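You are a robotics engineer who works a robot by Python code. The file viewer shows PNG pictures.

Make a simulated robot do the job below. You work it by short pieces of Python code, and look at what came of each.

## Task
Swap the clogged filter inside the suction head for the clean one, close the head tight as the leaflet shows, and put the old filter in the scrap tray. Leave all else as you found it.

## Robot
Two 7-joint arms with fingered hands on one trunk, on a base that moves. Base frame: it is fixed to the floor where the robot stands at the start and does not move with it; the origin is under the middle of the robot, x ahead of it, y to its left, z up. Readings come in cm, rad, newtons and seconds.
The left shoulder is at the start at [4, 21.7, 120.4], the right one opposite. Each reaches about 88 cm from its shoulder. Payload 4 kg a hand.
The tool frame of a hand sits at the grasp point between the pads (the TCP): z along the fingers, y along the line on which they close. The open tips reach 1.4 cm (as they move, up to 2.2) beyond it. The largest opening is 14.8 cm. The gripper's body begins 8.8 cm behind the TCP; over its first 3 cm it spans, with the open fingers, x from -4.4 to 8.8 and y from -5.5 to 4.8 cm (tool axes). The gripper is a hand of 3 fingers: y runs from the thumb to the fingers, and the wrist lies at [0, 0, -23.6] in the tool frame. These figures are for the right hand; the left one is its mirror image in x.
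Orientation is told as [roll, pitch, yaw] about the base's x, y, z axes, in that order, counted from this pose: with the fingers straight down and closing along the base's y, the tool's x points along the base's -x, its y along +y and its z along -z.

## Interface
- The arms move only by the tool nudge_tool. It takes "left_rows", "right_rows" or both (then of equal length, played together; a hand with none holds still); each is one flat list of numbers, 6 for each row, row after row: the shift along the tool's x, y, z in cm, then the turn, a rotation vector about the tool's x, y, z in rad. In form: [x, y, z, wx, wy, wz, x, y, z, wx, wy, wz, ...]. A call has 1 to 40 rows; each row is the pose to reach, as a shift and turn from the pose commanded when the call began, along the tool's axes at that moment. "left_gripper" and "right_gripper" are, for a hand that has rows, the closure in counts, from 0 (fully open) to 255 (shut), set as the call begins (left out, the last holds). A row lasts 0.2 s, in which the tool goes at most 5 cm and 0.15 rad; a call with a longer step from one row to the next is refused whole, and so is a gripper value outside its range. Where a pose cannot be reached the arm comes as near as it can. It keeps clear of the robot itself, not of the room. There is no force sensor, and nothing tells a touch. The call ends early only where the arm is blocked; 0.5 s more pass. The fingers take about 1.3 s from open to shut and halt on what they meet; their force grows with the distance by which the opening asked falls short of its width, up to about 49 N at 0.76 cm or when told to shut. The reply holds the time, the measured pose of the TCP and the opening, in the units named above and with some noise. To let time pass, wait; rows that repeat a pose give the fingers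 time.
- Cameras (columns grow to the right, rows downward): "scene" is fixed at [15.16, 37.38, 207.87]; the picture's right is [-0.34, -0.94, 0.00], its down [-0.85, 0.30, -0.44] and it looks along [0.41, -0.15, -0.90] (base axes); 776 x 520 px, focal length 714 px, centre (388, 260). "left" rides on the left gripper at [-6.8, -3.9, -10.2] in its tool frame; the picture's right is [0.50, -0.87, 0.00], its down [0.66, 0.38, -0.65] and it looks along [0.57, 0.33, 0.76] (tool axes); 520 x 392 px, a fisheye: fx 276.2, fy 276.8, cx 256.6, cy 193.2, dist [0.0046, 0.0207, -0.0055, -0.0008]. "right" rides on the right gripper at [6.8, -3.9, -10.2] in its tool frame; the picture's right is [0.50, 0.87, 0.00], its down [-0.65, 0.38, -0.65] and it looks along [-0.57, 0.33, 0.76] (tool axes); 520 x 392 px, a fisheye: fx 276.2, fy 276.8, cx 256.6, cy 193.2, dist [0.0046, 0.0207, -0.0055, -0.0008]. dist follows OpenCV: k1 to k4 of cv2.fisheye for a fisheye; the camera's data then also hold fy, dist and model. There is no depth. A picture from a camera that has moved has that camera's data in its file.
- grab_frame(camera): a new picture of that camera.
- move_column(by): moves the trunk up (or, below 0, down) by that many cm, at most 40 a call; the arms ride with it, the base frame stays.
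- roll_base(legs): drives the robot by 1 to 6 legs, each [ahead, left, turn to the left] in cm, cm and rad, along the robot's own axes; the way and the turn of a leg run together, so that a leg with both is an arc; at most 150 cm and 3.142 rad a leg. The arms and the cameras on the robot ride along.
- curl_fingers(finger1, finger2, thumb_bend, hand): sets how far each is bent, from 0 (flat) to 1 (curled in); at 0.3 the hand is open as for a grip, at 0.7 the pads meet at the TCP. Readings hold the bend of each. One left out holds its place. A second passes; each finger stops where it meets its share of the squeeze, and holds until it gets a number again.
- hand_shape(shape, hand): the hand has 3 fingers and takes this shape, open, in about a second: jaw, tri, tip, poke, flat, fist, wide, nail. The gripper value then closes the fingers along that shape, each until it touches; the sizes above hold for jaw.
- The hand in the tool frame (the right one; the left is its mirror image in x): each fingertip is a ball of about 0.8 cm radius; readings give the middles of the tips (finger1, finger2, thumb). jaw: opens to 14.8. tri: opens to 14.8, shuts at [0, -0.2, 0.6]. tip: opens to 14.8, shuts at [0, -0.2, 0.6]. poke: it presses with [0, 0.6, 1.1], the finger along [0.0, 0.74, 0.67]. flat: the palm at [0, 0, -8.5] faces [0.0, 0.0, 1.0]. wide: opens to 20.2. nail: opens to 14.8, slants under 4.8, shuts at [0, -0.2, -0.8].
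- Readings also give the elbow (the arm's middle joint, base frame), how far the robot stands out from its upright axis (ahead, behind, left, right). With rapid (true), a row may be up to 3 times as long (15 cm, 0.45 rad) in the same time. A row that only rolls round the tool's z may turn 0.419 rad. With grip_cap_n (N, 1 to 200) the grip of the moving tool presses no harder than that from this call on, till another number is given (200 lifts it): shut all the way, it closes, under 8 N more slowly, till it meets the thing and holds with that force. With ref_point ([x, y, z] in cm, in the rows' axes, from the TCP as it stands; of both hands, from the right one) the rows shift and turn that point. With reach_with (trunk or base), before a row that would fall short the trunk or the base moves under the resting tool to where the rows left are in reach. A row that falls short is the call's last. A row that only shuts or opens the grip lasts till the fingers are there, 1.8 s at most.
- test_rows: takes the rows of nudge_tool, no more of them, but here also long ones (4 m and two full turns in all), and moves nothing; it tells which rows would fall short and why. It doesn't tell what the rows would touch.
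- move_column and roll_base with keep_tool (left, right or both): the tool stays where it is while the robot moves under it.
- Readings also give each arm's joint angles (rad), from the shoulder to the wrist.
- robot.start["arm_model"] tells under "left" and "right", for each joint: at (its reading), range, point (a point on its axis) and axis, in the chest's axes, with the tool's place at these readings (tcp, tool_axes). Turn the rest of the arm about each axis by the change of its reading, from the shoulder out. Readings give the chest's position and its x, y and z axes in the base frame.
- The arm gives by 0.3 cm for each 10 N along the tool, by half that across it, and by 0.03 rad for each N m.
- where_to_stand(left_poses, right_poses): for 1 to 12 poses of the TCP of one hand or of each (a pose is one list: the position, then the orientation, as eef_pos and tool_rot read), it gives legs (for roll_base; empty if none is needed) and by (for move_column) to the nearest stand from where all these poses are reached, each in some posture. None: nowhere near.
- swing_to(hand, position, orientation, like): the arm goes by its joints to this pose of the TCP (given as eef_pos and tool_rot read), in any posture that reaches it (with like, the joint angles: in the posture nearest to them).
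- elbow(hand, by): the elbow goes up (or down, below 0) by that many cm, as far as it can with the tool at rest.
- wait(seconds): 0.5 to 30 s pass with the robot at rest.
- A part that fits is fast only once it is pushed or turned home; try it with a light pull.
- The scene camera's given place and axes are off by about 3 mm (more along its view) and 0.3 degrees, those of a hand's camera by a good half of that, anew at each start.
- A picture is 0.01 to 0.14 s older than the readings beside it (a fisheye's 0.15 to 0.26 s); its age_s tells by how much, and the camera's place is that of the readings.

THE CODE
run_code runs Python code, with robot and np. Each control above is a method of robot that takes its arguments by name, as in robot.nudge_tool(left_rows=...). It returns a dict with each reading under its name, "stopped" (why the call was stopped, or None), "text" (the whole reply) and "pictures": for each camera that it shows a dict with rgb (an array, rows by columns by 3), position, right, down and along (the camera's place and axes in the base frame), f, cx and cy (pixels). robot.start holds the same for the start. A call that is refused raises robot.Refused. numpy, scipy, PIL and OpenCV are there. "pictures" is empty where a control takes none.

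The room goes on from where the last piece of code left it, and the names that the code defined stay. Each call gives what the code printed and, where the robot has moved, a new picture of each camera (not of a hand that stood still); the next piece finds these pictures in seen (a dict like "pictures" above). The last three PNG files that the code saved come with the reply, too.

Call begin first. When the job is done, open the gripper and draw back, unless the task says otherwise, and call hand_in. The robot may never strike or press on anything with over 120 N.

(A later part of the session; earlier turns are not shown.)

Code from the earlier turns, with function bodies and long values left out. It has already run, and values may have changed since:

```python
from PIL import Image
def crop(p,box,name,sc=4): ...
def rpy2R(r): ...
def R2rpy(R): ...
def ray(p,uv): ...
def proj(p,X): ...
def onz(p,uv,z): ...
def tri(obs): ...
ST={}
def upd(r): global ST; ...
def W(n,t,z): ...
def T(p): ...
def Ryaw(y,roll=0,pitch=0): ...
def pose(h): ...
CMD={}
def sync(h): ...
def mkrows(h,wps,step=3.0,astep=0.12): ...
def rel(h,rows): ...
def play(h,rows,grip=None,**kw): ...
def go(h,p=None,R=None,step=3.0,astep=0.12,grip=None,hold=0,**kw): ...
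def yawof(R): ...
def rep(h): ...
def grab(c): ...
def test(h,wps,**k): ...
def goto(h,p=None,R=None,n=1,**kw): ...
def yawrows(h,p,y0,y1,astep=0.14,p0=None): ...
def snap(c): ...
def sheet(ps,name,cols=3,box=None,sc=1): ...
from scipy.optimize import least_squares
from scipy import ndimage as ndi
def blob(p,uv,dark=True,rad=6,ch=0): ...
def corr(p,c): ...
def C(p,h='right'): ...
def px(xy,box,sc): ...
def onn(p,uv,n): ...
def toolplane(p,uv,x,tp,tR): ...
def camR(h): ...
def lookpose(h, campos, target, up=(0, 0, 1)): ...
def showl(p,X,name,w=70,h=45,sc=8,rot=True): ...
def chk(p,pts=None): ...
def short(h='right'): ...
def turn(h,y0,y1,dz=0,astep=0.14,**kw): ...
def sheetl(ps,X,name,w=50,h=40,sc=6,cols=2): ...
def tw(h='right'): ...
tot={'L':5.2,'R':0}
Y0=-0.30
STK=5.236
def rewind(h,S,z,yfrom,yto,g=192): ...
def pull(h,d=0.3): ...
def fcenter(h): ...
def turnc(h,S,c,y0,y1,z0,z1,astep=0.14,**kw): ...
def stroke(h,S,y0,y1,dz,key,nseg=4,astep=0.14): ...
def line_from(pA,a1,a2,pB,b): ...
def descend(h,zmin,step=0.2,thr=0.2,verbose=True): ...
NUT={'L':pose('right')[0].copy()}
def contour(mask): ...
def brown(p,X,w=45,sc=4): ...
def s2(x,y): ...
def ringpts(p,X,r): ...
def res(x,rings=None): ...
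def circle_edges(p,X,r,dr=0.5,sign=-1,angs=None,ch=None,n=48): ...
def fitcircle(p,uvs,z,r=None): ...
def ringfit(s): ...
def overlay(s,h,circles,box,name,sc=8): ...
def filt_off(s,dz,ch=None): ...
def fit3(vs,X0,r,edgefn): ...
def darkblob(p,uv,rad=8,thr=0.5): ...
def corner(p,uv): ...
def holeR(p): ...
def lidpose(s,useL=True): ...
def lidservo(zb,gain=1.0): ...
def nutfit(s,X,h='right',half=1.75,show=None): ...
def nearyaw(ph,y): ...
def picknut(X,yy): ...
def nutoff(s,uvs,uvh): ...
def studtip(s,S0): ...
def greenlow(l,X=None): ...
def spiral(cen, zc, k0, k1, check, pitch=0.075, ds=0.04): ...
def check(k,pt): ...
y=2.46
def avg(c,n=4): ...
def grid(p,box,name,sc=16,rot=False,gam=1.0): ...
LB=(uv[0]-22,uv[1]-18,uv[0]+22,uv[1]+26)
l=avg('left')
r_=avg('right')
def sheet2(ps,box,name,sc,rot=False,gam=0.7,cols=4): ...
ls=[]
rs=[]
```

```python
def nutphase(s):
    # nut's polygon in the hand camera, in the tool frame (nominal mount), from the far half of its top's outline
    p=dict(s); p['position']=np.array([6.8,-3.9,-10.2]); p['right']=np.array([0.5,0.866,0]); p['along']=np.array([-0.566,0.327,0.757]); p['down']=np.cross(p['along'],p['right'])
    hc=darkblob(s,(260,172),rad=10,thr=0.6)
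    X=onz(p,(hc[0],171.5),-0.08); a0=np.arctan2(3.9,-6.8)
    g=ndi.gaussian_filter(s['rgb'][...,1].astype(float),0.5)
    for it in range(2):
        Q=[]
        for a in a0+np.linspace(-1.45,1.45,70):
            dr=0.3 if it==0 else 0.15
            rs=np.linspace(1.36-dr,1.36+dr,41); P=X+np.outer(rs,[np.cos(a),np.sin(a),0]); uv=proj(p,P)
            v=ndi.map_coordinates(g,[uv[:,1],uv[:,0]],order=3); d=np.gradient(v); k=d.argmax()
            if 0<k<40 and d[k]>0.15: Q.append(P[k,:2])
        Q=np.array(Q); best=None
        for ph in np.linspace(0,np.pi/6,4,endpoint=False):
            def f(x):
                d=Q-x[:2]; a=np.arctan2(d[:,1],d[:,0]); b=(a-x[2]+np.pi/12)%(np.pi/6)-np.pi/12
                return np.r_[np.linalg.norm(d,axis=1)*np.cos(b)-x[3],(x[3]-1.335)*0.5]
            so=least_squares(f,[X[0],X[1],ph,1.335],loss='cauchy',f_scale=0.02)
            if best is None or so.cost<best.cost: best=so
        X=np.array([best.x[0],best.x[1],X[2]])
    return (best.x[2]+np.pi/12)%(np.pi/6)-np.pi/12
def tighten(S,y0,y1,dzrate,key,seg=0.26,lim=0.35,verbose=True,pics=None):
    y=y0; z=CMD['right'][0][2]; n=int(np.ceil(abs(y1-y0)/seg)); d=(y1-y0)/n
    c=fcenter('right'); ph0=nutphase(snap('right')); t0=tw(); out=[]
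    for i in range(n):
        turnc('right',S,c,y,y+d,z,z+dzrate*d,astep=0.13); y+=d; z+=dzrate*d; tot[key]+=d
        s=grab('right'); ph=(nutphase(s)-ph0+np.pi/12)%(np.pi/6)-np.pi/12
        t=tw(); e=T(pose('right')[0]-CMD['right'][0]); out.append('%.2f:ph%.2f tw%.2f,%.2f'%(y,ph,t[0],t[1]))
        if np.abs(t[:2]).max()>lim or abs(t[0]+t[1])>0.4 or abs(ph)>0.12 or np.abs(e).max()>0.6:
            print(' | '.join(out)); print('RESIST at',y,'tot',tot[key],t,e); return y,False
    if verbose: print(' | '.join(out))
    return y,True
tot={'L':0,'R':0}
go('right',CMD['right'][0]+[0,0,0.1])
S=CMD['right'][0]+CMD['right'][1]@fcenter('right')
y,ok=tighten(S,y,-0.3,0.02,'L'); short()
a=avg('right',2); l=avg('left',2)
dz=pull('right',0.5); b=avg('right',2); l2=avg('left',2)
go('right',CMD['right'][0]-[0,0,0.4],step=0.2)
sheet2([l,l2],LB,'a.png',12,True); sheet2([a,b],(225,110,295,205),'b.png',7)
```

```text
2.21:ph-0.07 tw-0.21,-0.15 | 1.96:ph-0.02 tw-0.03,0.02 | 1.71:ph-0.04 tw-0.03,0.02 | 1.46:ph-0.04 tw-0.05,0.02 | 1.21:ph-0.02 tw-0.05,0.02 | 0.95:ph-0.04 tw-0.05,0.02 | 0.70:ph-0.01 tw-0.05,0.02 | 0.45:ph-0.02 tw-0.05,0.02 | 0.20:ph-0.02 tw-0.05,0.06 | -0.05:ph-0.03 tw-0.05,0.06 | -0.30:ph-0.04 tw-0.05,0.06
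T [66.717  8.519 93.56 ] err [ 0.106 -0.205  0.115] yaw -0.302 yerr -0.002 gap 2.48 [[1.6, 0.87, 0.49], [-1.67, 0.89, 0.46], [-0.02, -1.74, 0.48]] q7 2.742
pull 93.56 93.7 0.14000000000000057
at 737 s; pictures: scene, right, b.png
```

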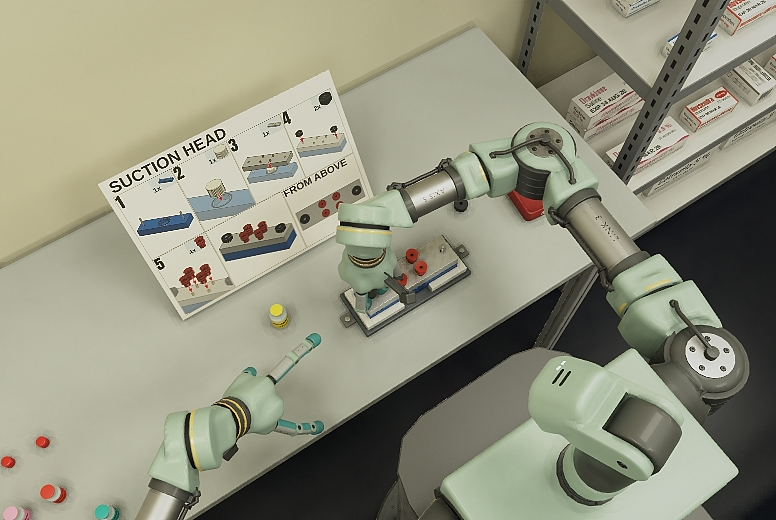

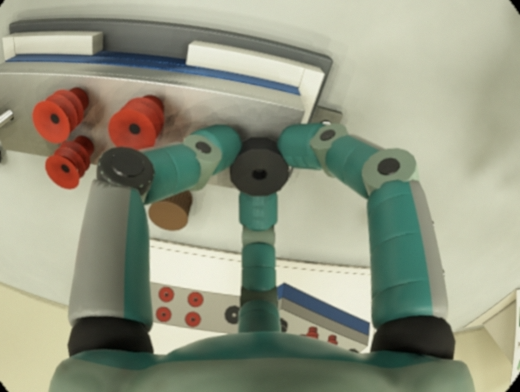

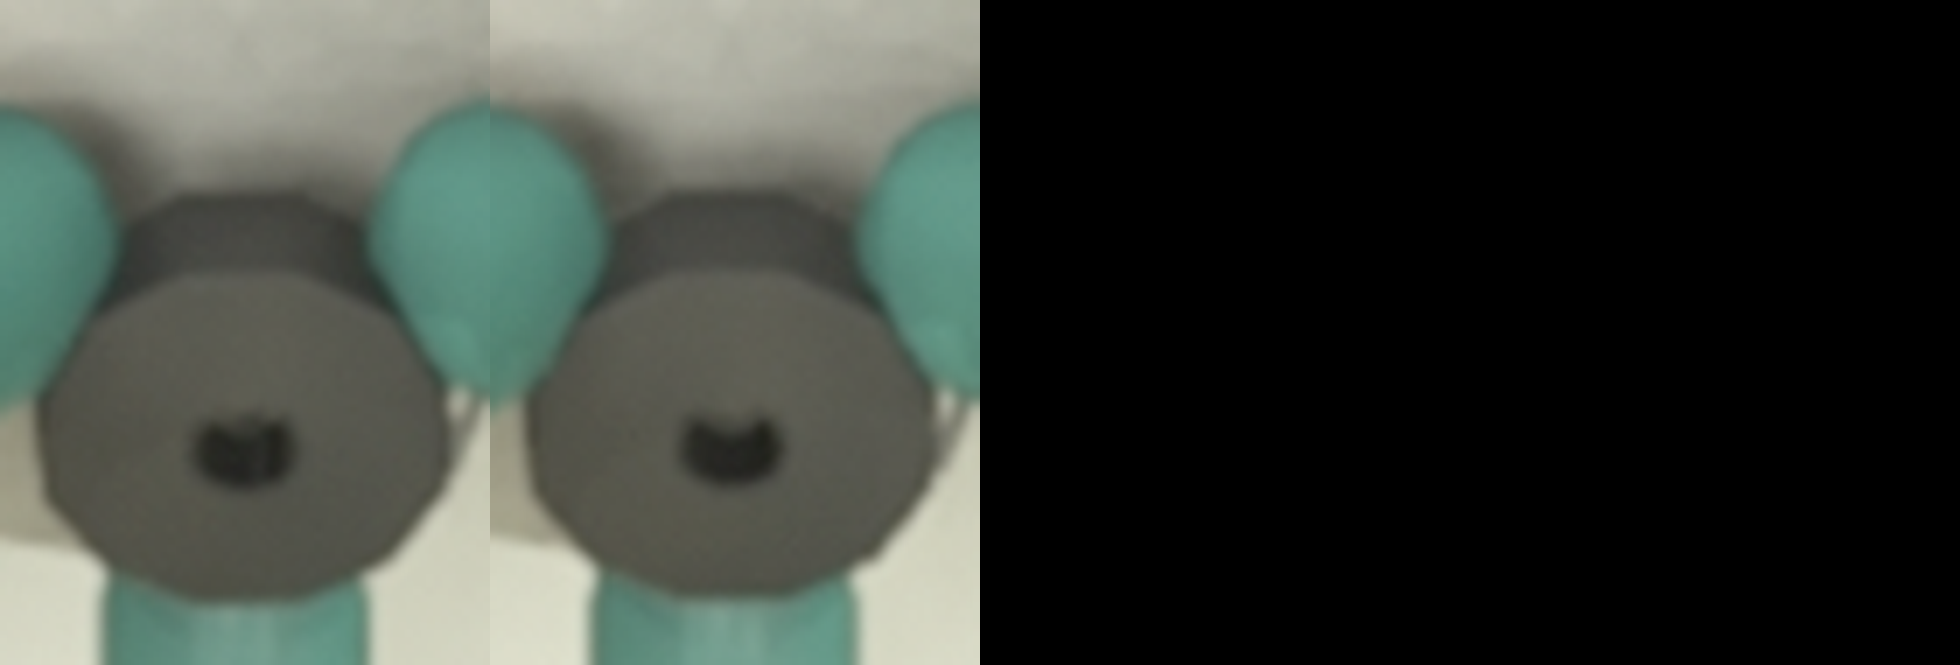

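```python
sL=W(66.58,8.52,93.3)
def run_down(S,key,y,zg,nmax=4,cap=15):
    pics=[]
    for k in range(nmax):
        ph=nutphase(snap('right'))
        y1=nearyaw((y-ph)%(np.pi/6),4.94)
        rewind('right',S,zg,y,y1)
        go('right',grip=255,hold=1,grip_cap_n=cap); short(); print('phase at grip',nutphase(snap('right')))
        y,ok=tighten(S,y1,y1-STK,0.02,key); short(); print(tot); pics.append(avg('right',2))
        zg=max(93.45,zg-0.1)
        if not ok: break
    return y,ok,pics
y,ok,pics=run_down(sL,'L',y,93.7,nmax=4)
sheet2(pics,(205,110,315,205),'b.png',4,cols=4)
grid(avg('left'),LB,'a.png',16,True,0.7)
```

```text
T [66.721  8.364 93.81 ] err [ 0.141 -0.156  0.11 ] yaw -1.345 yerr -0.005 gap 2.43 [[1.73, 0.97, 0.55], [-1.63, 0.77, 0.49], [-0.02, -1.9, 0.53]] q7 -2.314
phase at grip 0.023109746129225506
4.69:ph-0.03 tw-0.19,-0.08 | 4.44:ph-0.04 tw-0.19,-0.09 | 4.19:ph-0.01 tw-0.19,-0.09 | 3.95:ph0.01 tw-0.19,-0.09 | 3.70:ph-0.01 tw-0.02,0.17 | 3.45:ph-0.01 tw-0.12,-0.04 | 3.20:ph-0.01 tw-0.12,-0.04 | 2.95:ph0.02 tw-0.12,-0.04 | 2.70:ph0.03 tw-0.08,-0.04 | 2.45:ph-0.01 tw-0.08,0.09 | 2.20:ph-0.01 tw-0.10,0.09 | 1.95:ph-0.01 tw-0.10,0.09 | 1.70:ph0.03 tw0.01,0.09 | 1.45:ph0.05 tw0.01,0.09 | 1.20:ph0.03 tw0.01,-0.03 | 0.95:ph0.03 tw0.01,-0.03 | 0.70:ph-0.01 tw0.01,-0.03 | 0.45:ph-0.01 tw0.01,-0.06 | 0.21:ph-0.01 tw0.01,-0.05 | -0.04:ph0.01 tw0.01,-0.05 | -0.29:ph0.02 tw0.01,-0.05
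T [66.722  8.323 93.81 ] err [ 0.042 -0.173  0.215] yaw -0.297 yerr -0.004 gap 2.33 [[1.78, 1.04, 0.55], [-1.52, 0.94, 0.5], [-0.01, -1.79, 0.57]] q7 2.745
{'L': np.float64(-7.996000000000001), 'R': 0}
T [66.632  8.55  93.49 ] err [ 0.052  0.03  -0.11 ] yaw -1.366 yerr -0.000 gap 2.38 [[1.57, 1.0, 0.54], [-1.53, 0.91, 0.52], [-0.01, -1.88, 0.55]] q7 -2.3
phase at grip 0.006859498344768178
4.67:ph-0.04 tw0.08,-0.02 | 4.42:ph-0.02 tw0.08,-0.02 | 4.17:ph0.01 tw0.08,0.04 | 3.92:ph0.01 tw0.08,0.04 | 3.67:ph0.00 tw0.08,0.04 | 3.42:ph-0.00 tw0.08,0.04 | 3.17:ph-0.01 tw0.08,0.04 | 2.92:ph-0.01 tw0.08,0.04 | 2.67:ph-0.01 tw0.08,0.04 | 2.42:ph-0.00 tw0.08,0.04 | 2.17:ph0.01 tw0.08,0.04 | 1.93:ph-0.00 tw0.08,0.04 | 1.68:ph-0.03 tw0.08,0.04 | 1.43:ph-0.01 tw0.08,0.04 | 1.18:ph-0.04 tw0.08,0.04 | 0.93:ph-0.02 tw-0.16,0.04 | 0.68:ph-0.04 tw-0.16,0.04 | 0.43:ph-0.02 tw-0.07,0.16 | 0.18:ph-0.02 tw-0.07,0.07 | -0.07:ph-0.03 tw-0.11,0.07 | -0.32:ph-0.02 tw-0.11,0.07
T [66.65   8.495 93.53 ] err [ 0.011 -0.047  0.035] yaw -0.321 yerr -0.003 gap 2.4 [[1.64, 0.82, 0.49], [-1.61, 0.85, 0.52], [-0.01, -1.88, 0.55]] q7 2.752
{'L': np.float64(-13.231999999999985), 'R': 0}
T [66.402  8.492 93.61 ] err [-0.178 -0.028  0.11 ] yaw -1.352 yerr 0.001 gap 2.36 [[1.69, 1.01, 0.48], [-1.76, 1.02, 0.55], [0.04, -1.72, 0.46]] q7 -2.295
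phase at grip -0.004844434625893734
4.68:ph-0.09 tw-0.09,-0.09 | 4.43:ph-0.10 tw-0.09,-0.09 | 4.18:ph-0.05 tw0.09,-0.01 | 3.93:ph-0.03 tw0.05,-0.01 | 3.68:ph-0.05 tw0.11,-0.01 | 3.43:ph-0.10 tw-0.06,0.09 | 3.18:ph-0.11 tw-0.06,0.05 | 2.94:ph-0.11 tw-0.06,0.05 | 2.69:ph-0.05 tw-0.06,0.07 | 2.44:ph-0.05 tw-0.06,0.04 | 2.19:ph-0.07 tw-0.06,0.16 | 1.94:ph-0.07 tw-0.09,0.06 | 1.69:ph-0.11 tw-0.05,0.06 | 1.44:ph-0.06 tw-0.13,0.22 | 1.19:ph-0.05 tw-0.06,0.13 | 0.94:ph-0.06 tw-0.06,0.13 | 0.69:ph-0.09 tw-0.06,0.13 | 0.44:ph-0.08 tw-0.06,0.13 | 0.19:ph-0.10 tw-0.06,0.13 | -0.06:ph-0.09 tw-0.06,0.07 | -0.31:ph-0.10 tw-0.06,0.07
T [66.495  8.408 93.48 ] err [0.009 0.058 0.085] yaw -0.311 yerr -0.005 gap 2.3 [[1.6, 0.85, 0.53], [-1.81, 0.96, 0.57], [0.01, -1.76, 0.5]] q7 2.737
{'L': np.float64(-18.467999999999968), 'R': 0}
T [66.697  8.432 93.26 ] err [ 0.117 -0.088 -0.19 ] yaw -1.255 yerr -0.001 gap 2.39 [[1.65, 0.92, 0.66], [-1.49, 0.72, 0.49], [0.04, -2.01, 0.53]] q7 -2.407
phase at grip 0.022931704123678398
4.78:ph-0.01 tw-0.02,-0.03 | 4.53:ph-0.02 tw-0.01,-0.03 | 4.28:ph-0.02 tw-0.01,-0.03 | 4.03:ph0.01 tw-0.01,-0.03 | 3.78:ph-0.01 tw-0.01,-0.03 | 3.53:ph-0.01 tw-0.01,-0.03 | 3.28:ph-0.02 tw-0.01,-0.03 | 3.03:ph-0.03 tw-0.01,-0.03 | 2.78:ph-0.03 tw-0.01,-0.03 | 2.54:ph-0.03 tw-0.01,-0.03 | 2.29:ph-0.01 tw-0.01,-0.09 | 2.04:ph0.02 tw-0.01,-0.09 | 1.79:ph0.00 tw-0.01,-0.09 | 1.54:ph-0.00 tw-0.01,-0.09 | 1.29:ph0.01 tw-0.03,-0.09 | 1.04:ph0.02 tw-0.03,-0.04 | 0.79:ph0.01 tw0.04,-0.04 | 0.54:ph0.03 tw0.03,-0.08 | 0.29:ph0.01 tw0.03,-0.08 | 0.04:ph0.01 tw-0.04,-0.11 | -0.21:ph-0.01 tw0.03,-0.11
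T [66.722  8.282 93.39 ] err [-0.03  -0.364  0.045] yaw -0.209 yerr -0.002 gap 2.33 [[1.73, 1.03, 0.5], [-1.39, 0.93, 0.65], [0.03, -1.89, 0.5]] q7 2.608
{'L': np.float64(-23.70399999999995), 'R': 0}
at 875 s; pictures: scene, right, b.png, a.png
```

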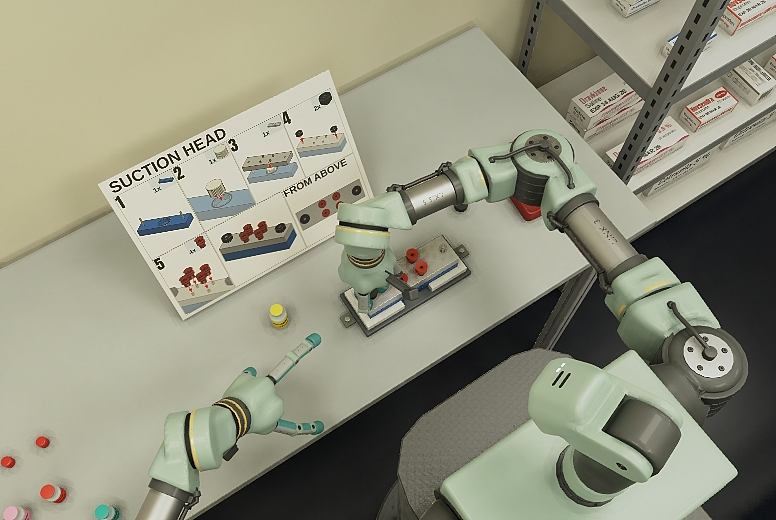

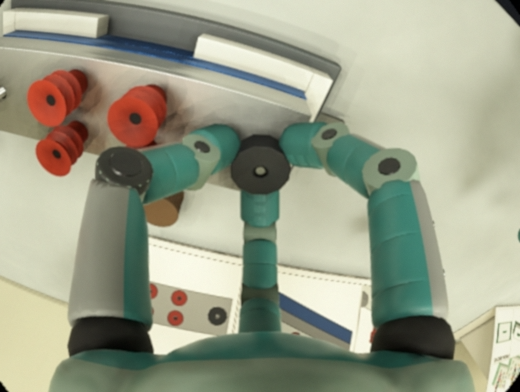

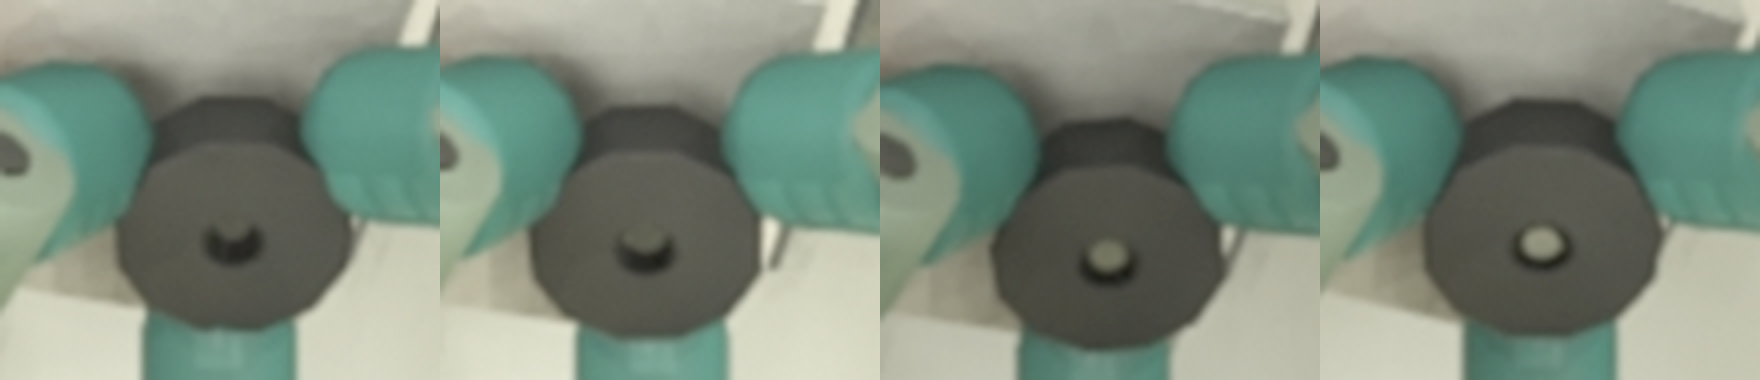

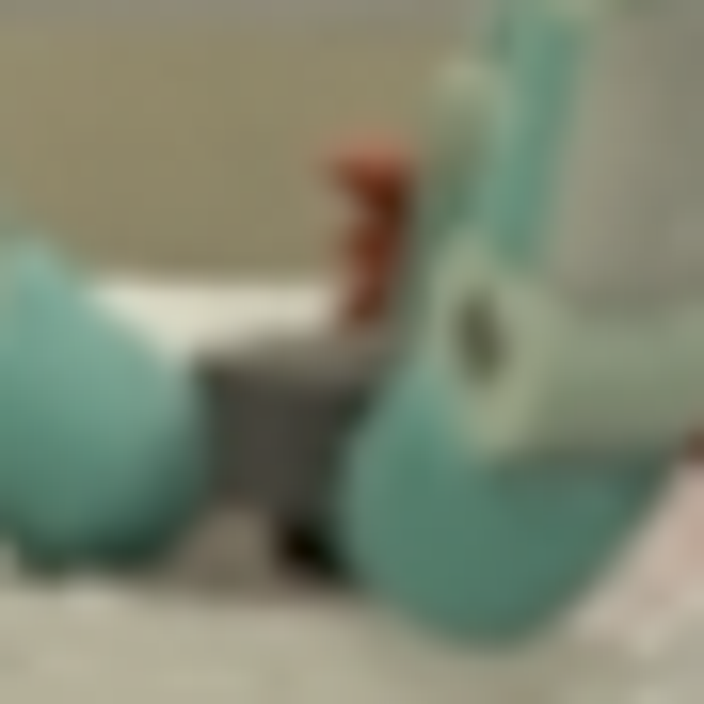

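```python
def regrip(S,y,zg=93.5,cap=15,near=4.94):
    ph=nutphase(snap('right')); y1=nearyaw((y-ph)%(np.pi/6),near)
    rewind('right',S,zg,y,y1)
    go('right',grip=255,hold=1,grip_cap_n=cap); short(); print('phase at grip',nutphase(snap('right')))
    return y1
y=regrip(sL,y)
y,ok=tighten(sL,y,y-STK,0.01,'L',seg=0.15); short(); print(tot)
grid(avg('right',2),(205,110,315,205),'b.png',7,gam=0.7)
grid(avg('left'),LB,'a.png',16,True,0.7)
```

```text
T [66.579  8.542 93.38 ] err [-0.001  0.022 -0.12 ] yaw -1.298 yerr -0.000 gap 2.28 [[1.63, 0.89, 0.64], [-1.68, 0.91, 0.61], [-0.05, -1.92, 0.56]] q7 -2.356
phase at grip 0.007150666574714859
4.84:ph-0.03 tw-0.04,0.05 | 4.69:ph-0.00 tw0.00,0.05 | 4.54:ph0.00 tw-0.03,0.05 | 4.39:ph0.00 tw0.03,0.07 | 4.24:ph-0.01 tw0.03,0.05 | 4.09:ph-0.02 tw0.05,0.10 | 3.94:ph0.00 tw0.05,0.10 | 3.79:ph0.00 tw0.00,0.00 | 3.64:ph-0.00 tw0.00,0.00 | 3.49:ph-0.01 tw0.00,-0.05 | 3.34:ph-0.03 tw0.00,0.04 | 3.19:ph-0.06 tw0.03,0.04 | 3.04:ph-0.07 tw-0.00,0.04 | 2.89:ph-0.08 tw-0.00,0.00 | 2.74:ph-0.06 tw-0.00,0.00 | 2.59:ph-0.10 tw-0.00,-0.02 | 2.44:ph-0.13 tw-0.00,-0.02
RESIST at 2.4421342809106217 tot -26.247199999999943 [-0.004 -0.023  0.06 ] [-0.076  0.036 -0.205]
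T [66.511  8.517 93.27 ] err [-0.076  0.036 -0.205] yaw 2.446 yerr 0.004 gap 2.34 [[1.67, 0.96, 0.49], [-1.53, 0.91, 0.47], [0.06, -1.76, 0.53]] q7 0.117
{'L': np.float64(-26.247199999999943), 'R': 0}
at 905 s; pictures: scene, right, b.png, a.png
```

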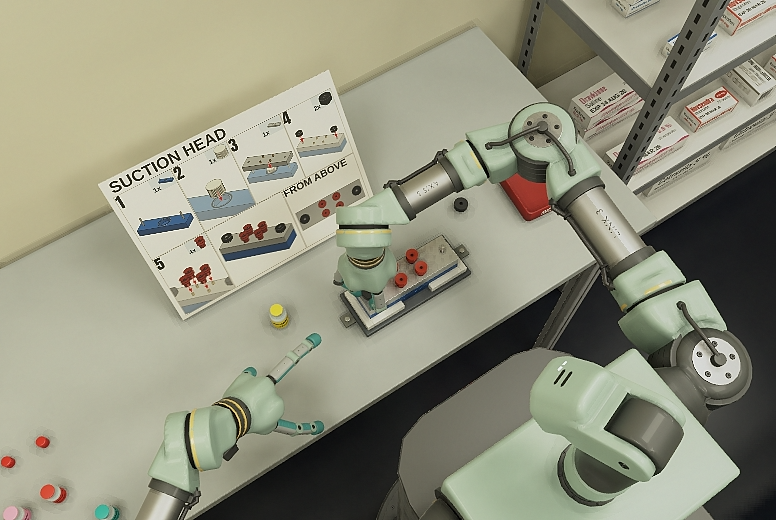

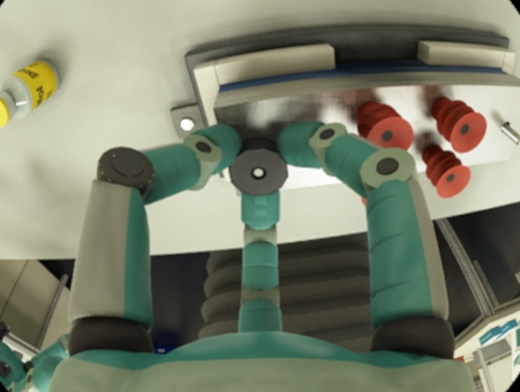

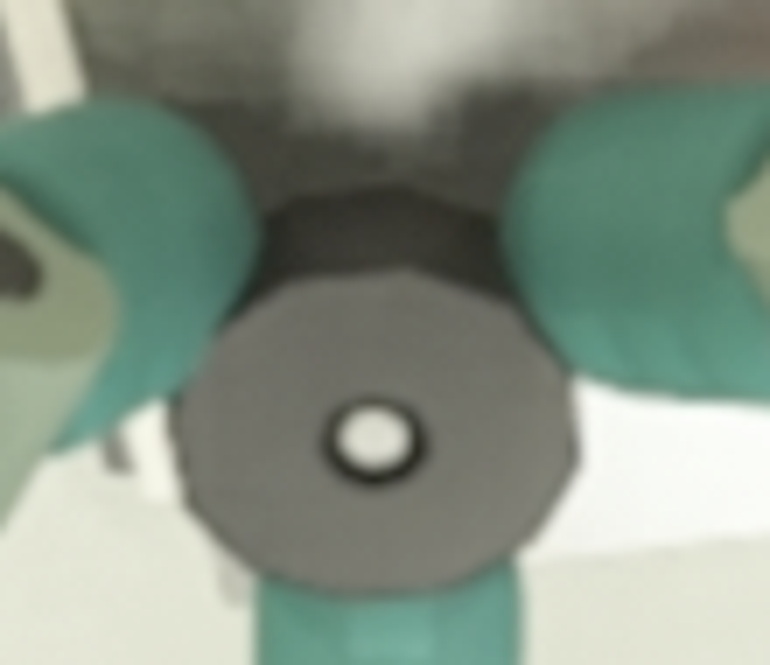

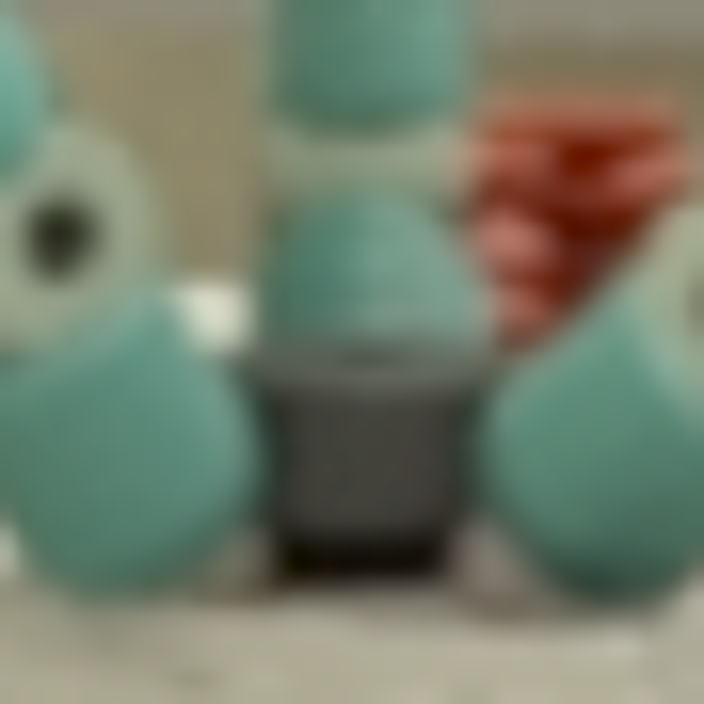

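```python
def snug(S,y,key,nmax=20,d=0.08,lim=0.4,ymin=-0.4):
    z=CMD['right'][0][2]; c=fcenter('right'); ph=nutphase(snap('right')); lag=0; turned=0; hist=[]
    for i in range(nmax):
        if y-d<ymin: break
        turnc('right',S,c,y,y-d,z,z); y-=d; tot[key]-=d
        s=snap('right'); p2=nutphase(s); dl=(p2-ph+np.pi/12)%(np.pi/6)-np.pi/12; ph=p2; lag+=-dl; turned+=d+dl; hist.append(turned)
        t=tw(); e=T(pose('right')[0]-CMD['right'][0])
        print('y %.2f lag %.2f nut turned %.2f'%(y,lag,turned),'tw',t,'e',e)
        if np.abs(t[:2]).max()>lim or np.abs(e).max()>0.5: print('twist limit'); break
        if len(hist)>=5 and hist[-1]-hist[-5]<0.05: print('nut stopped'); break
    return y
y=snug(sL,y,'L'); short()
grid(avg('right',2),(195,100,325,215),'b.png',6,gam=0.7)
```

```text
y 2.36 lag 0.03 nut turned 0.05 tw [-0.084 -0.023  0.06 ] e [-0.083 -0.058 -0.185]
y 2.28 lag 0.05 nut turned 0.11 tw [-0.084 -0.023  0.06 ] e [-0.103 -0.066 -0.175]
y 2.20 lag 0.08 nut turned 0.16 tw [-0.084 -0.039  0.11 ] e [-0.195  0.015 -0.055]
y 2.12 lag 0.08 nut turned 0.24 tw [-0.084 -0.039  0.11 ] e [-0.191  0.023 -0.055]
y 2.04 lag 0.09 nut turned 0.31 tw [-0.023 -0.039  0.11 ] e [-0.211  0.017 -0.035]
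y 1.96 lag 0.10 nut turned 0.38 tw [-0.023 -0.039  0.11 ] e [-0.217  0.028 -0.035]
y 1.88 lag 0.12 nut turned 0.44 tw [-0.18  -0.039 -0.05 ] e [-0.134 -0.104 -0.095]
y 1.80 lag 0.12 nut turned 0.52 tw [-0.18  -0.039  0.02 ] e [-0.122 -0.106 -0.085]
y 1.72 lag 0.24 nut turned 0.48 tw [0.153 1.474 0.01 ] e [ 0.242  0.035 -0.105]
twist limit
T [66.871  8.647 93.37 ] err [ 0.242  0.035 -0.105] yaw 1.729 yerr 0.007 gap 2.17 [[1.6, 1.1, 0.6], [-1.39, -0.9, 0.08], [0.01, -1.65, 0.44]] q7 0.799
at 917 s; pictures: scene, right, b.png
```

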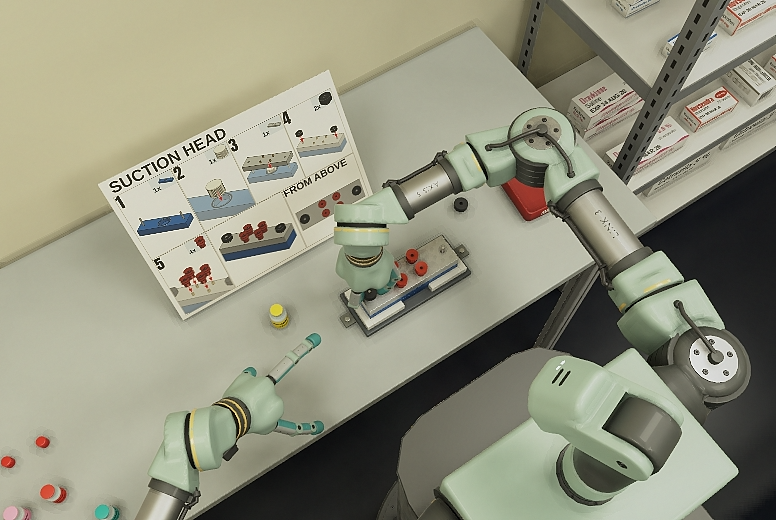

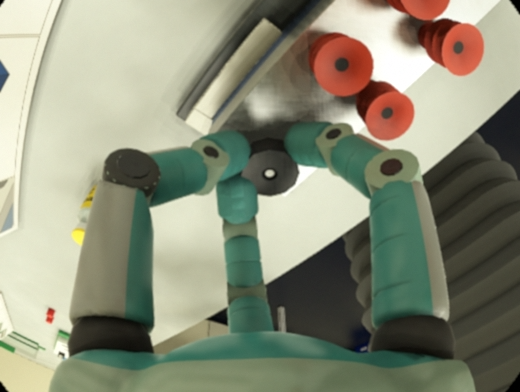

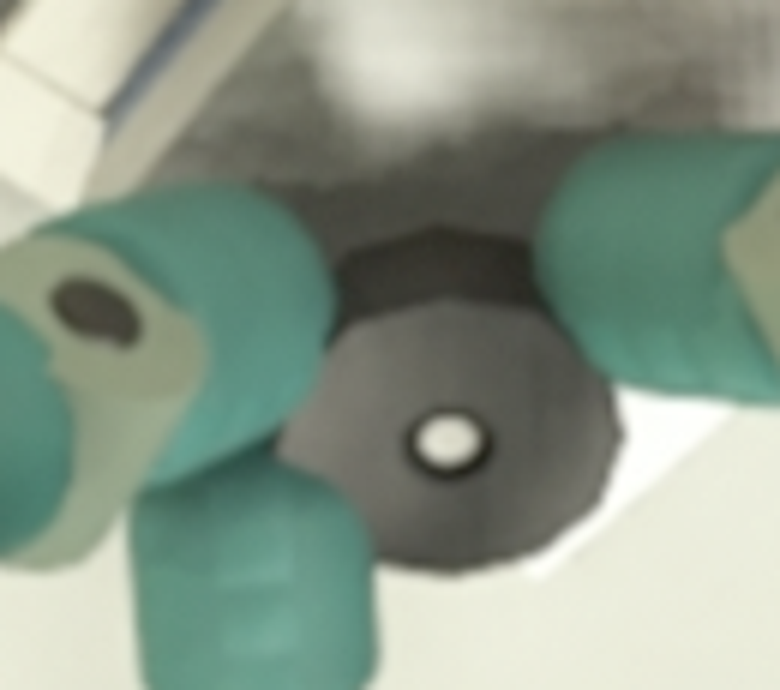

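```python
go('right',grip=190,hold=2); short()
go('right',CMD['right'][0]+[0,0,2.5],step=1); sync('right'); goto('right',[sL[0],sL[1],96],Ryaw(y))
s_=avg('right',3); chk(s_); X,ph,r,e=nutfit(s_,sL+[0,0,0.05]); print(T(X),ph,r,e)
phL=[ph]
grid(s_,(195,80,325,195),'b.png',6,gam=0.7)
showl(avg('left'),W(66.6,5,92),'a.png',w=50,h=35,sc=10)
```

```text
T [66.745  8.677 93.41 ] err [ 0.116  0.065 -0.065] yaw 1.722 yerr -0.000 gap 3.8 [[2.23, 1.28, 0.51], [-2.29, 1.28, 0.6], [0.02, -2.71, 0.63]] q7 0.806
c2 px [358.43  86.96] dT [ 0.006 -0.022  0.   ] 45
c4 px [315.125  46.24 ] dT [-0.018  0.041  0.   ] 37
sL px [259.161 142.172] dT [-0.124 -0.007  0.   ] 96
[66.62   8.418 93.35 ] 0.46353771485842193 1.3418178362897342 0.006533406934162933
at 923 s; pictures: scene, right, b.png, a.png
```

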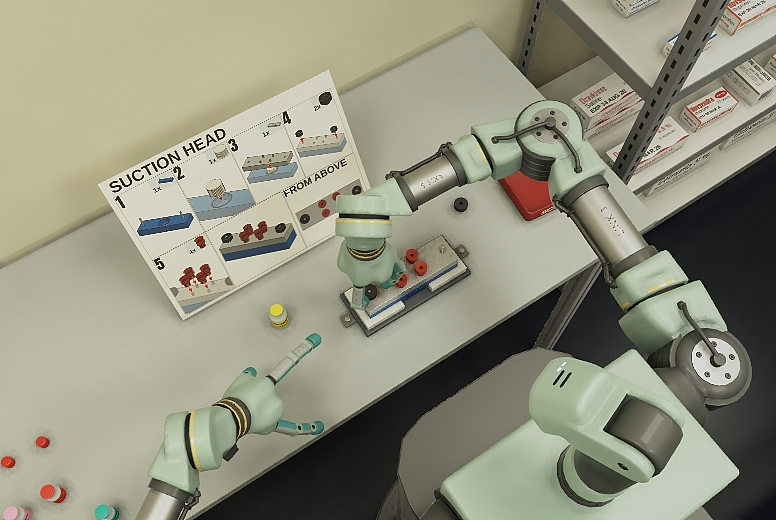

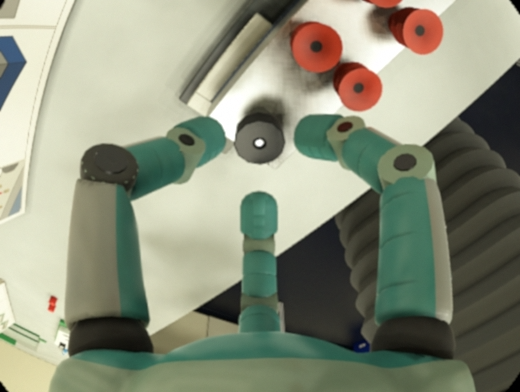

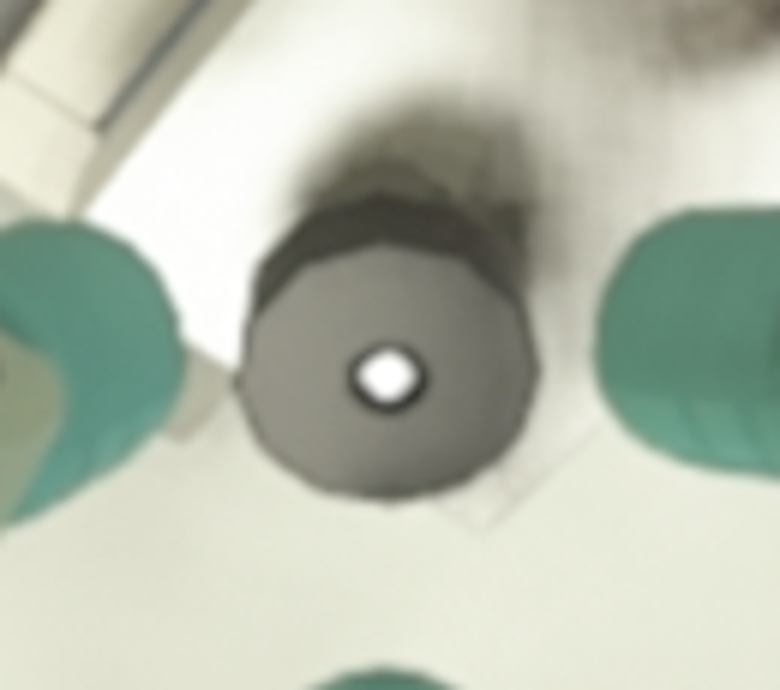

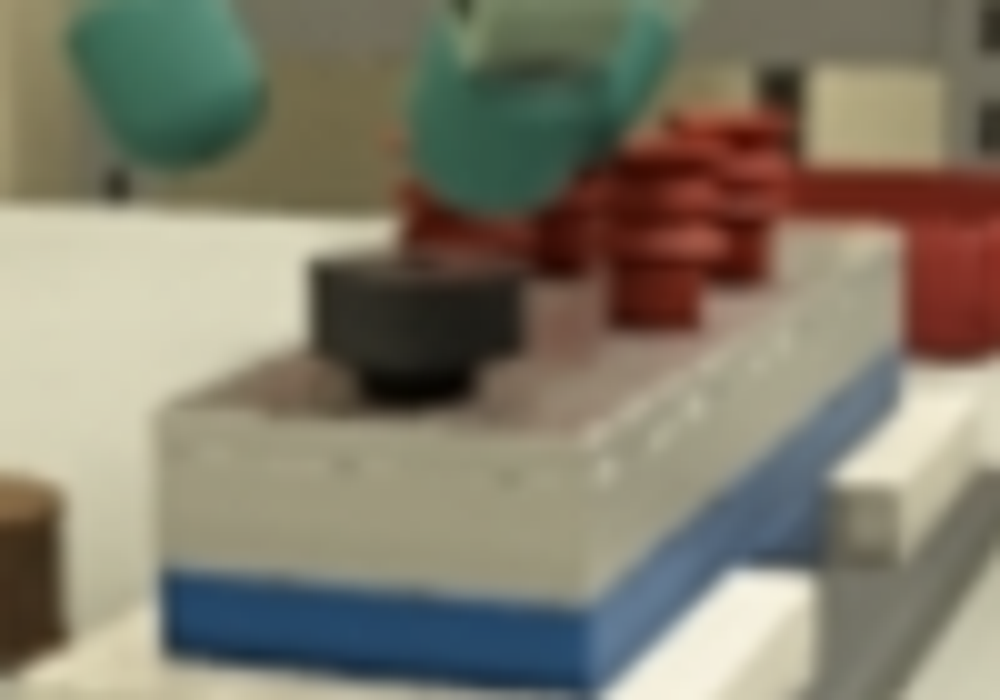

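```python
y1=nearyaw(ph,3.6); turn('right',y,y1,astep=0.3); y=y1; sync('right')
sL=W(66.6,8.5,93.3)
goto('right',[sL[0],sL[1],94.6],Ryaw(y),n=0); sync('right'); goto('right',[sL[0],sL[1],93.6],Ryaw(y),step=0.6); short()
go('right',grip=255,hold=1,grip_cap_n=15); short(); print(nutphase(snap('right')))
def snug(S,y,key,nmax=20,d=0.08,lim=0.4,ymin=-0.4,maxlag=0.17):
    z=CMD['right'][0][2]; c=fcenter('right'); ph=nutphase(snap('right')); lag=0; turned=0; hist=[]
    for i in range(nmax):
        if y-d<ymin: break
        turnc('right',S,c,y,y-d,z,z); y-=d; tot[key]-=d
        s=snap('right'); p2=nutphase(s); dl=(p2-ph+np.pi/12)%(np.pi/6)-np.pi/12; ph=p2; lag+=-dl; turned+=d+dl; hist.append(turned)
        t=tw(); e=T(pose('right')[0]-CMD['right'][0])
        print('y %.2f lag %.2f nut turned %.2f'%(y,lag,turned),'tw',t,'e',e)
        if np.abs(t[:2]).max()>lim or np.abs(e).max()>0.5: print('twist limit'); break
        if lag>maxlag: print('lag limit'); break
    return y
y=snug(sL,y,'L',d=0.06,nmax=25); short()
grid(avg('right',2),(195,100,325,215),'b.png',6,gam=0.7)
```

```text
T [66.679  8.446 93.54 ] err [ 0.079 -0.054 -0.06 ] yaw -2.669 yerr 0.009 gap 3.8 [[2.37, 1.26, 0.64], [-2.29, 1.28, 0.6], [0.02, -2.71, 0.63]] q7 -1.014
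T [66.71  8.49 93.59] err [ 0.11 -0.01 -0.01] yaw -2.670 yerr 0.008 gap 2.21 [[1.52, 0.95, 0.58], [-1.64, 1.02, 0.46], [0.02, -1.91, 0.57]] q7 -1.012
0.022003754058366687
y 3.55 lag 0.08 nut turned -0.02 tw [-0.127 -0.075  0.02 ] e [ 0.208 -0.18  -0.07 ]
y 3.49 lag 0.14 nut turned -0.02 tw [-0.032 -0.138  0.02 ] e [ 0.196 -0.182 -0.07 ]
y 3.43 lag 0.19 nut turned -0.01 tw [-0.207 -0.138  0.02 ] e [ 0.172 -0.191 -0.07 ]
lag limit
T [66.86  8.3  93.53] err [ 0.172 -0.191 -0.07 ] yaw -2.852 yerr 0.006 gap 2.23 [[1.61, 0.69, 0.52], [-1.49, 1.02, 0.47], [0.02, -1.91, 0.57]] q7 -0.846
at 935 s; pictures: scene, right, b.png
```

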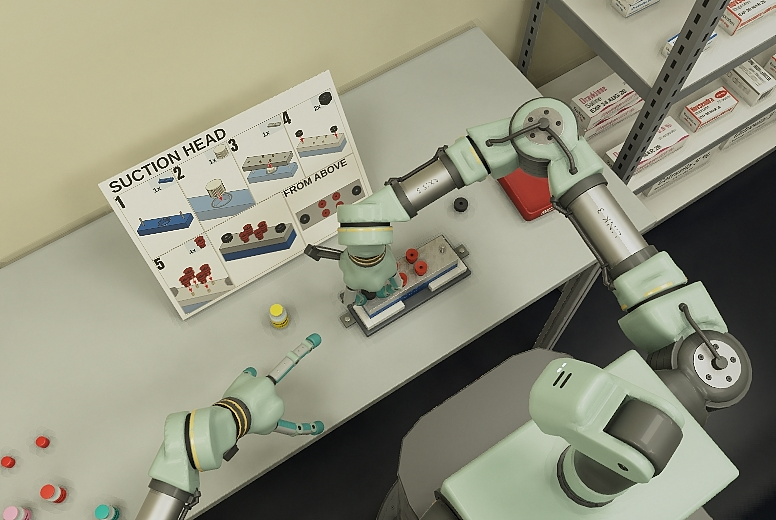

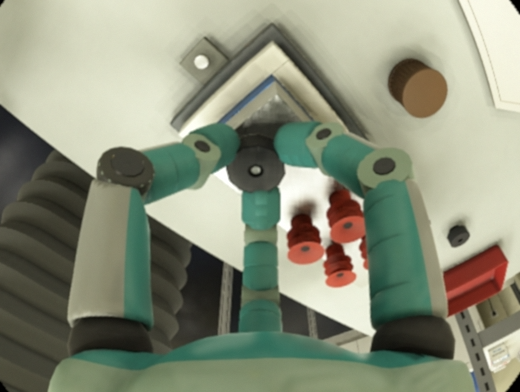

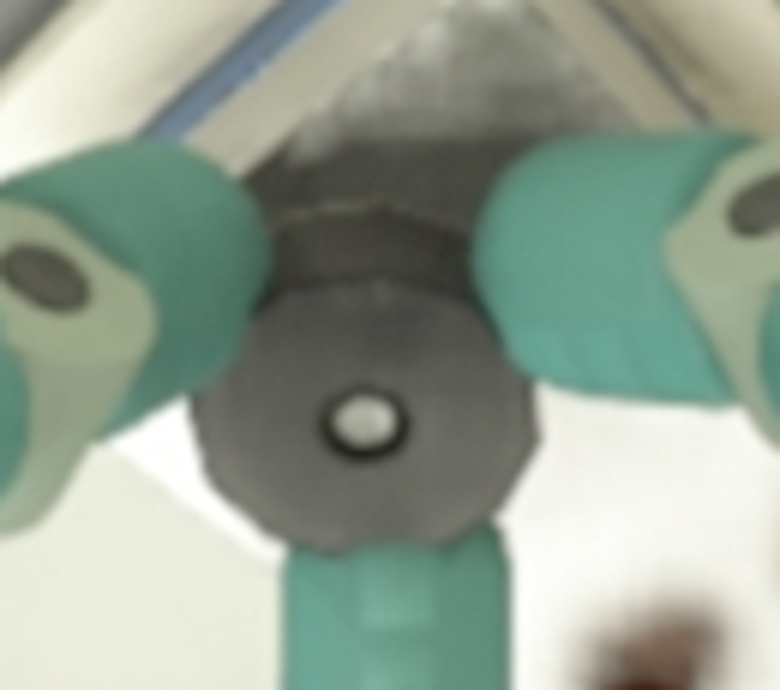

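```python
go('right',grip=190,hold=2); go('right',CMD['right'][0]+[0,0,2.5],step=1); sync('right')
s_=avg('right',2); X,ph,r,e=nutfit(s_,sL+[0,0,0.05]); print('left nut',T(X),ph,r,e); phL.append(ph)
go('right',CMD['right'][0]+[0,0,2.5]); sync('right')
X=NUT['R'].copy(); X[2]=87.6
play('right',yawrows('right',W(70,-5,98.6),y,1.6)); play('right',yawrows('right',[X[0],X[1],98.6],1.6,Y0),grip=186); y=Y0; sync('right')
goto('right',[X[0],X[1],90.3],Ryaw(Y0),step=2); s_=avg('right',2)
X,ph,r,e=nutfit(s_,X); print(T(X),ph,r,e,nearyaw(ph,-0.1))
y=nearyaw(ph,-0.1); held=picknut(X,y)
```

```text
left nut [66.609  8.516 93.35 ] 0.46237391010187445 1.3255958851831744 0.004299839875609113
[ 74.46  -17.686  87.6  ] 0.011659277723339523 1.3357392622165234 0.005320864451176854 0.011659277723339523
T [ 74.382 -17.747  87.66 ] err [-0.078 -0.061  0.06 ] yaw 0.009 yerr -0.003 gap 3.48 [[2.32, 1.41, 0.57], [-2.12, 1.34, 0.62], [0.06, -2.56, 0.55]] q7 1.883
T [ 74.37  -17.713  87.64 ] err [-0.091 -0.027  0.04 ] yaw 0.009 yerr -0.003 gap 2.14 [[1.77, 0.95, 0.53], [-1.69, 0.84, 0.57], [0.01, -1.8, 0.56]] q7 1.885
T [ 74.491 -17.722  89.68 ] err [ 0.031 -0.036  0.08 ] yaw 0.009 yerr -0.003 gap 2.14 [[1.77, 0.95, 0.53], [-1.69, 0.84, 0.57], [0.01, -1.8, 0.56]] q7 1.878
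at 958 s; pictures: scene, right, a.png
```

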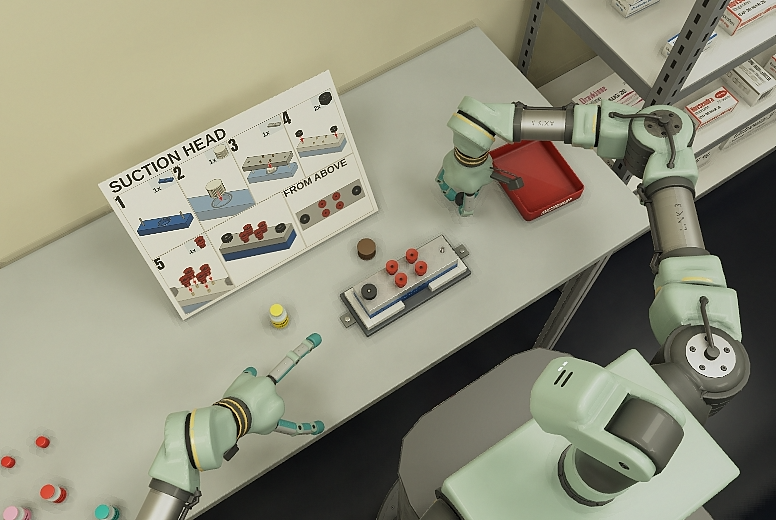

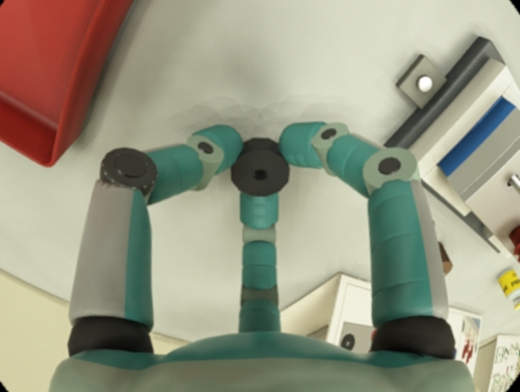

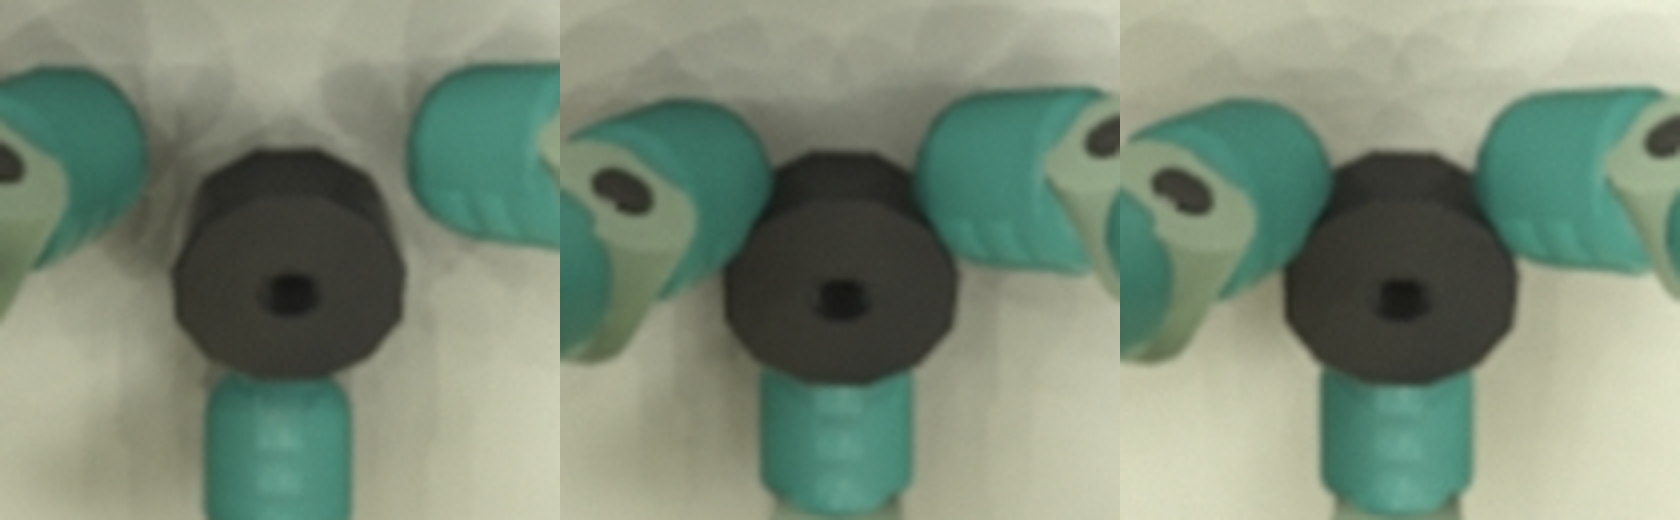

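```python
go('right',CMD['right'][0]+[0,0,9],step=2); sync('right')
sR=W(66.48,-7.1,93.3)
play('right',yawrows('right',[sR[0],sR[1],98.6],y,2.34)); y=2.34; sync('right')
OBS2=lookpose('left',W(58,26,104),W(66.5,-7.1,95.5)); P,R=OBS2
print(T(P),[T(P+R@np.array(f)) for f in ST['left_fingertips']]); print(test('left',[OBS2]))
go('left',*OBS2,step=2); sync('left')
goto('right',[sR[0],sR[1],95.6],Ryaw(y),step=0.8); short()
l=avg('left'); r_=avg('right')
uv=proj(l,sR).astype(int); LB2=(int(uv[0])-22,int(uv[1])-18,int(uv[0])+22,int(uv[1])+26); print(LB2)
grid(l,LB2,'a.png',20,True,0.7); grid(r_,(225,110,295,205),'b.png',10,gam=0.7)
```

```text
[ 61.075  14.109 100.172] [array([53.461, 15.255, 97.386]), array([ 62.878,   7.329, 104.427]), array([67.264, 18.749, 97.321])]
every row is in reach
left fingertips at the last pose, as now bent (base frame): [[48.5, 27.0, 97.2], [59.4, 21.4, 104.3], [61.0, 33.7, 97.2]]
T [66.451 -7.026 95.61 ] err [-0.029  0.074  0.01 ] yaw 2.338 yerr -0.002 gap 2.15 [[1.71, 0.92, 0.52], [-1.58, 0.94, 0.62], [0.0, -1.7, 0.65]] q7 0.037
(236, 159, 280, 203)
at 970 s; pictures: scene, right, left, a.png, b.png
```

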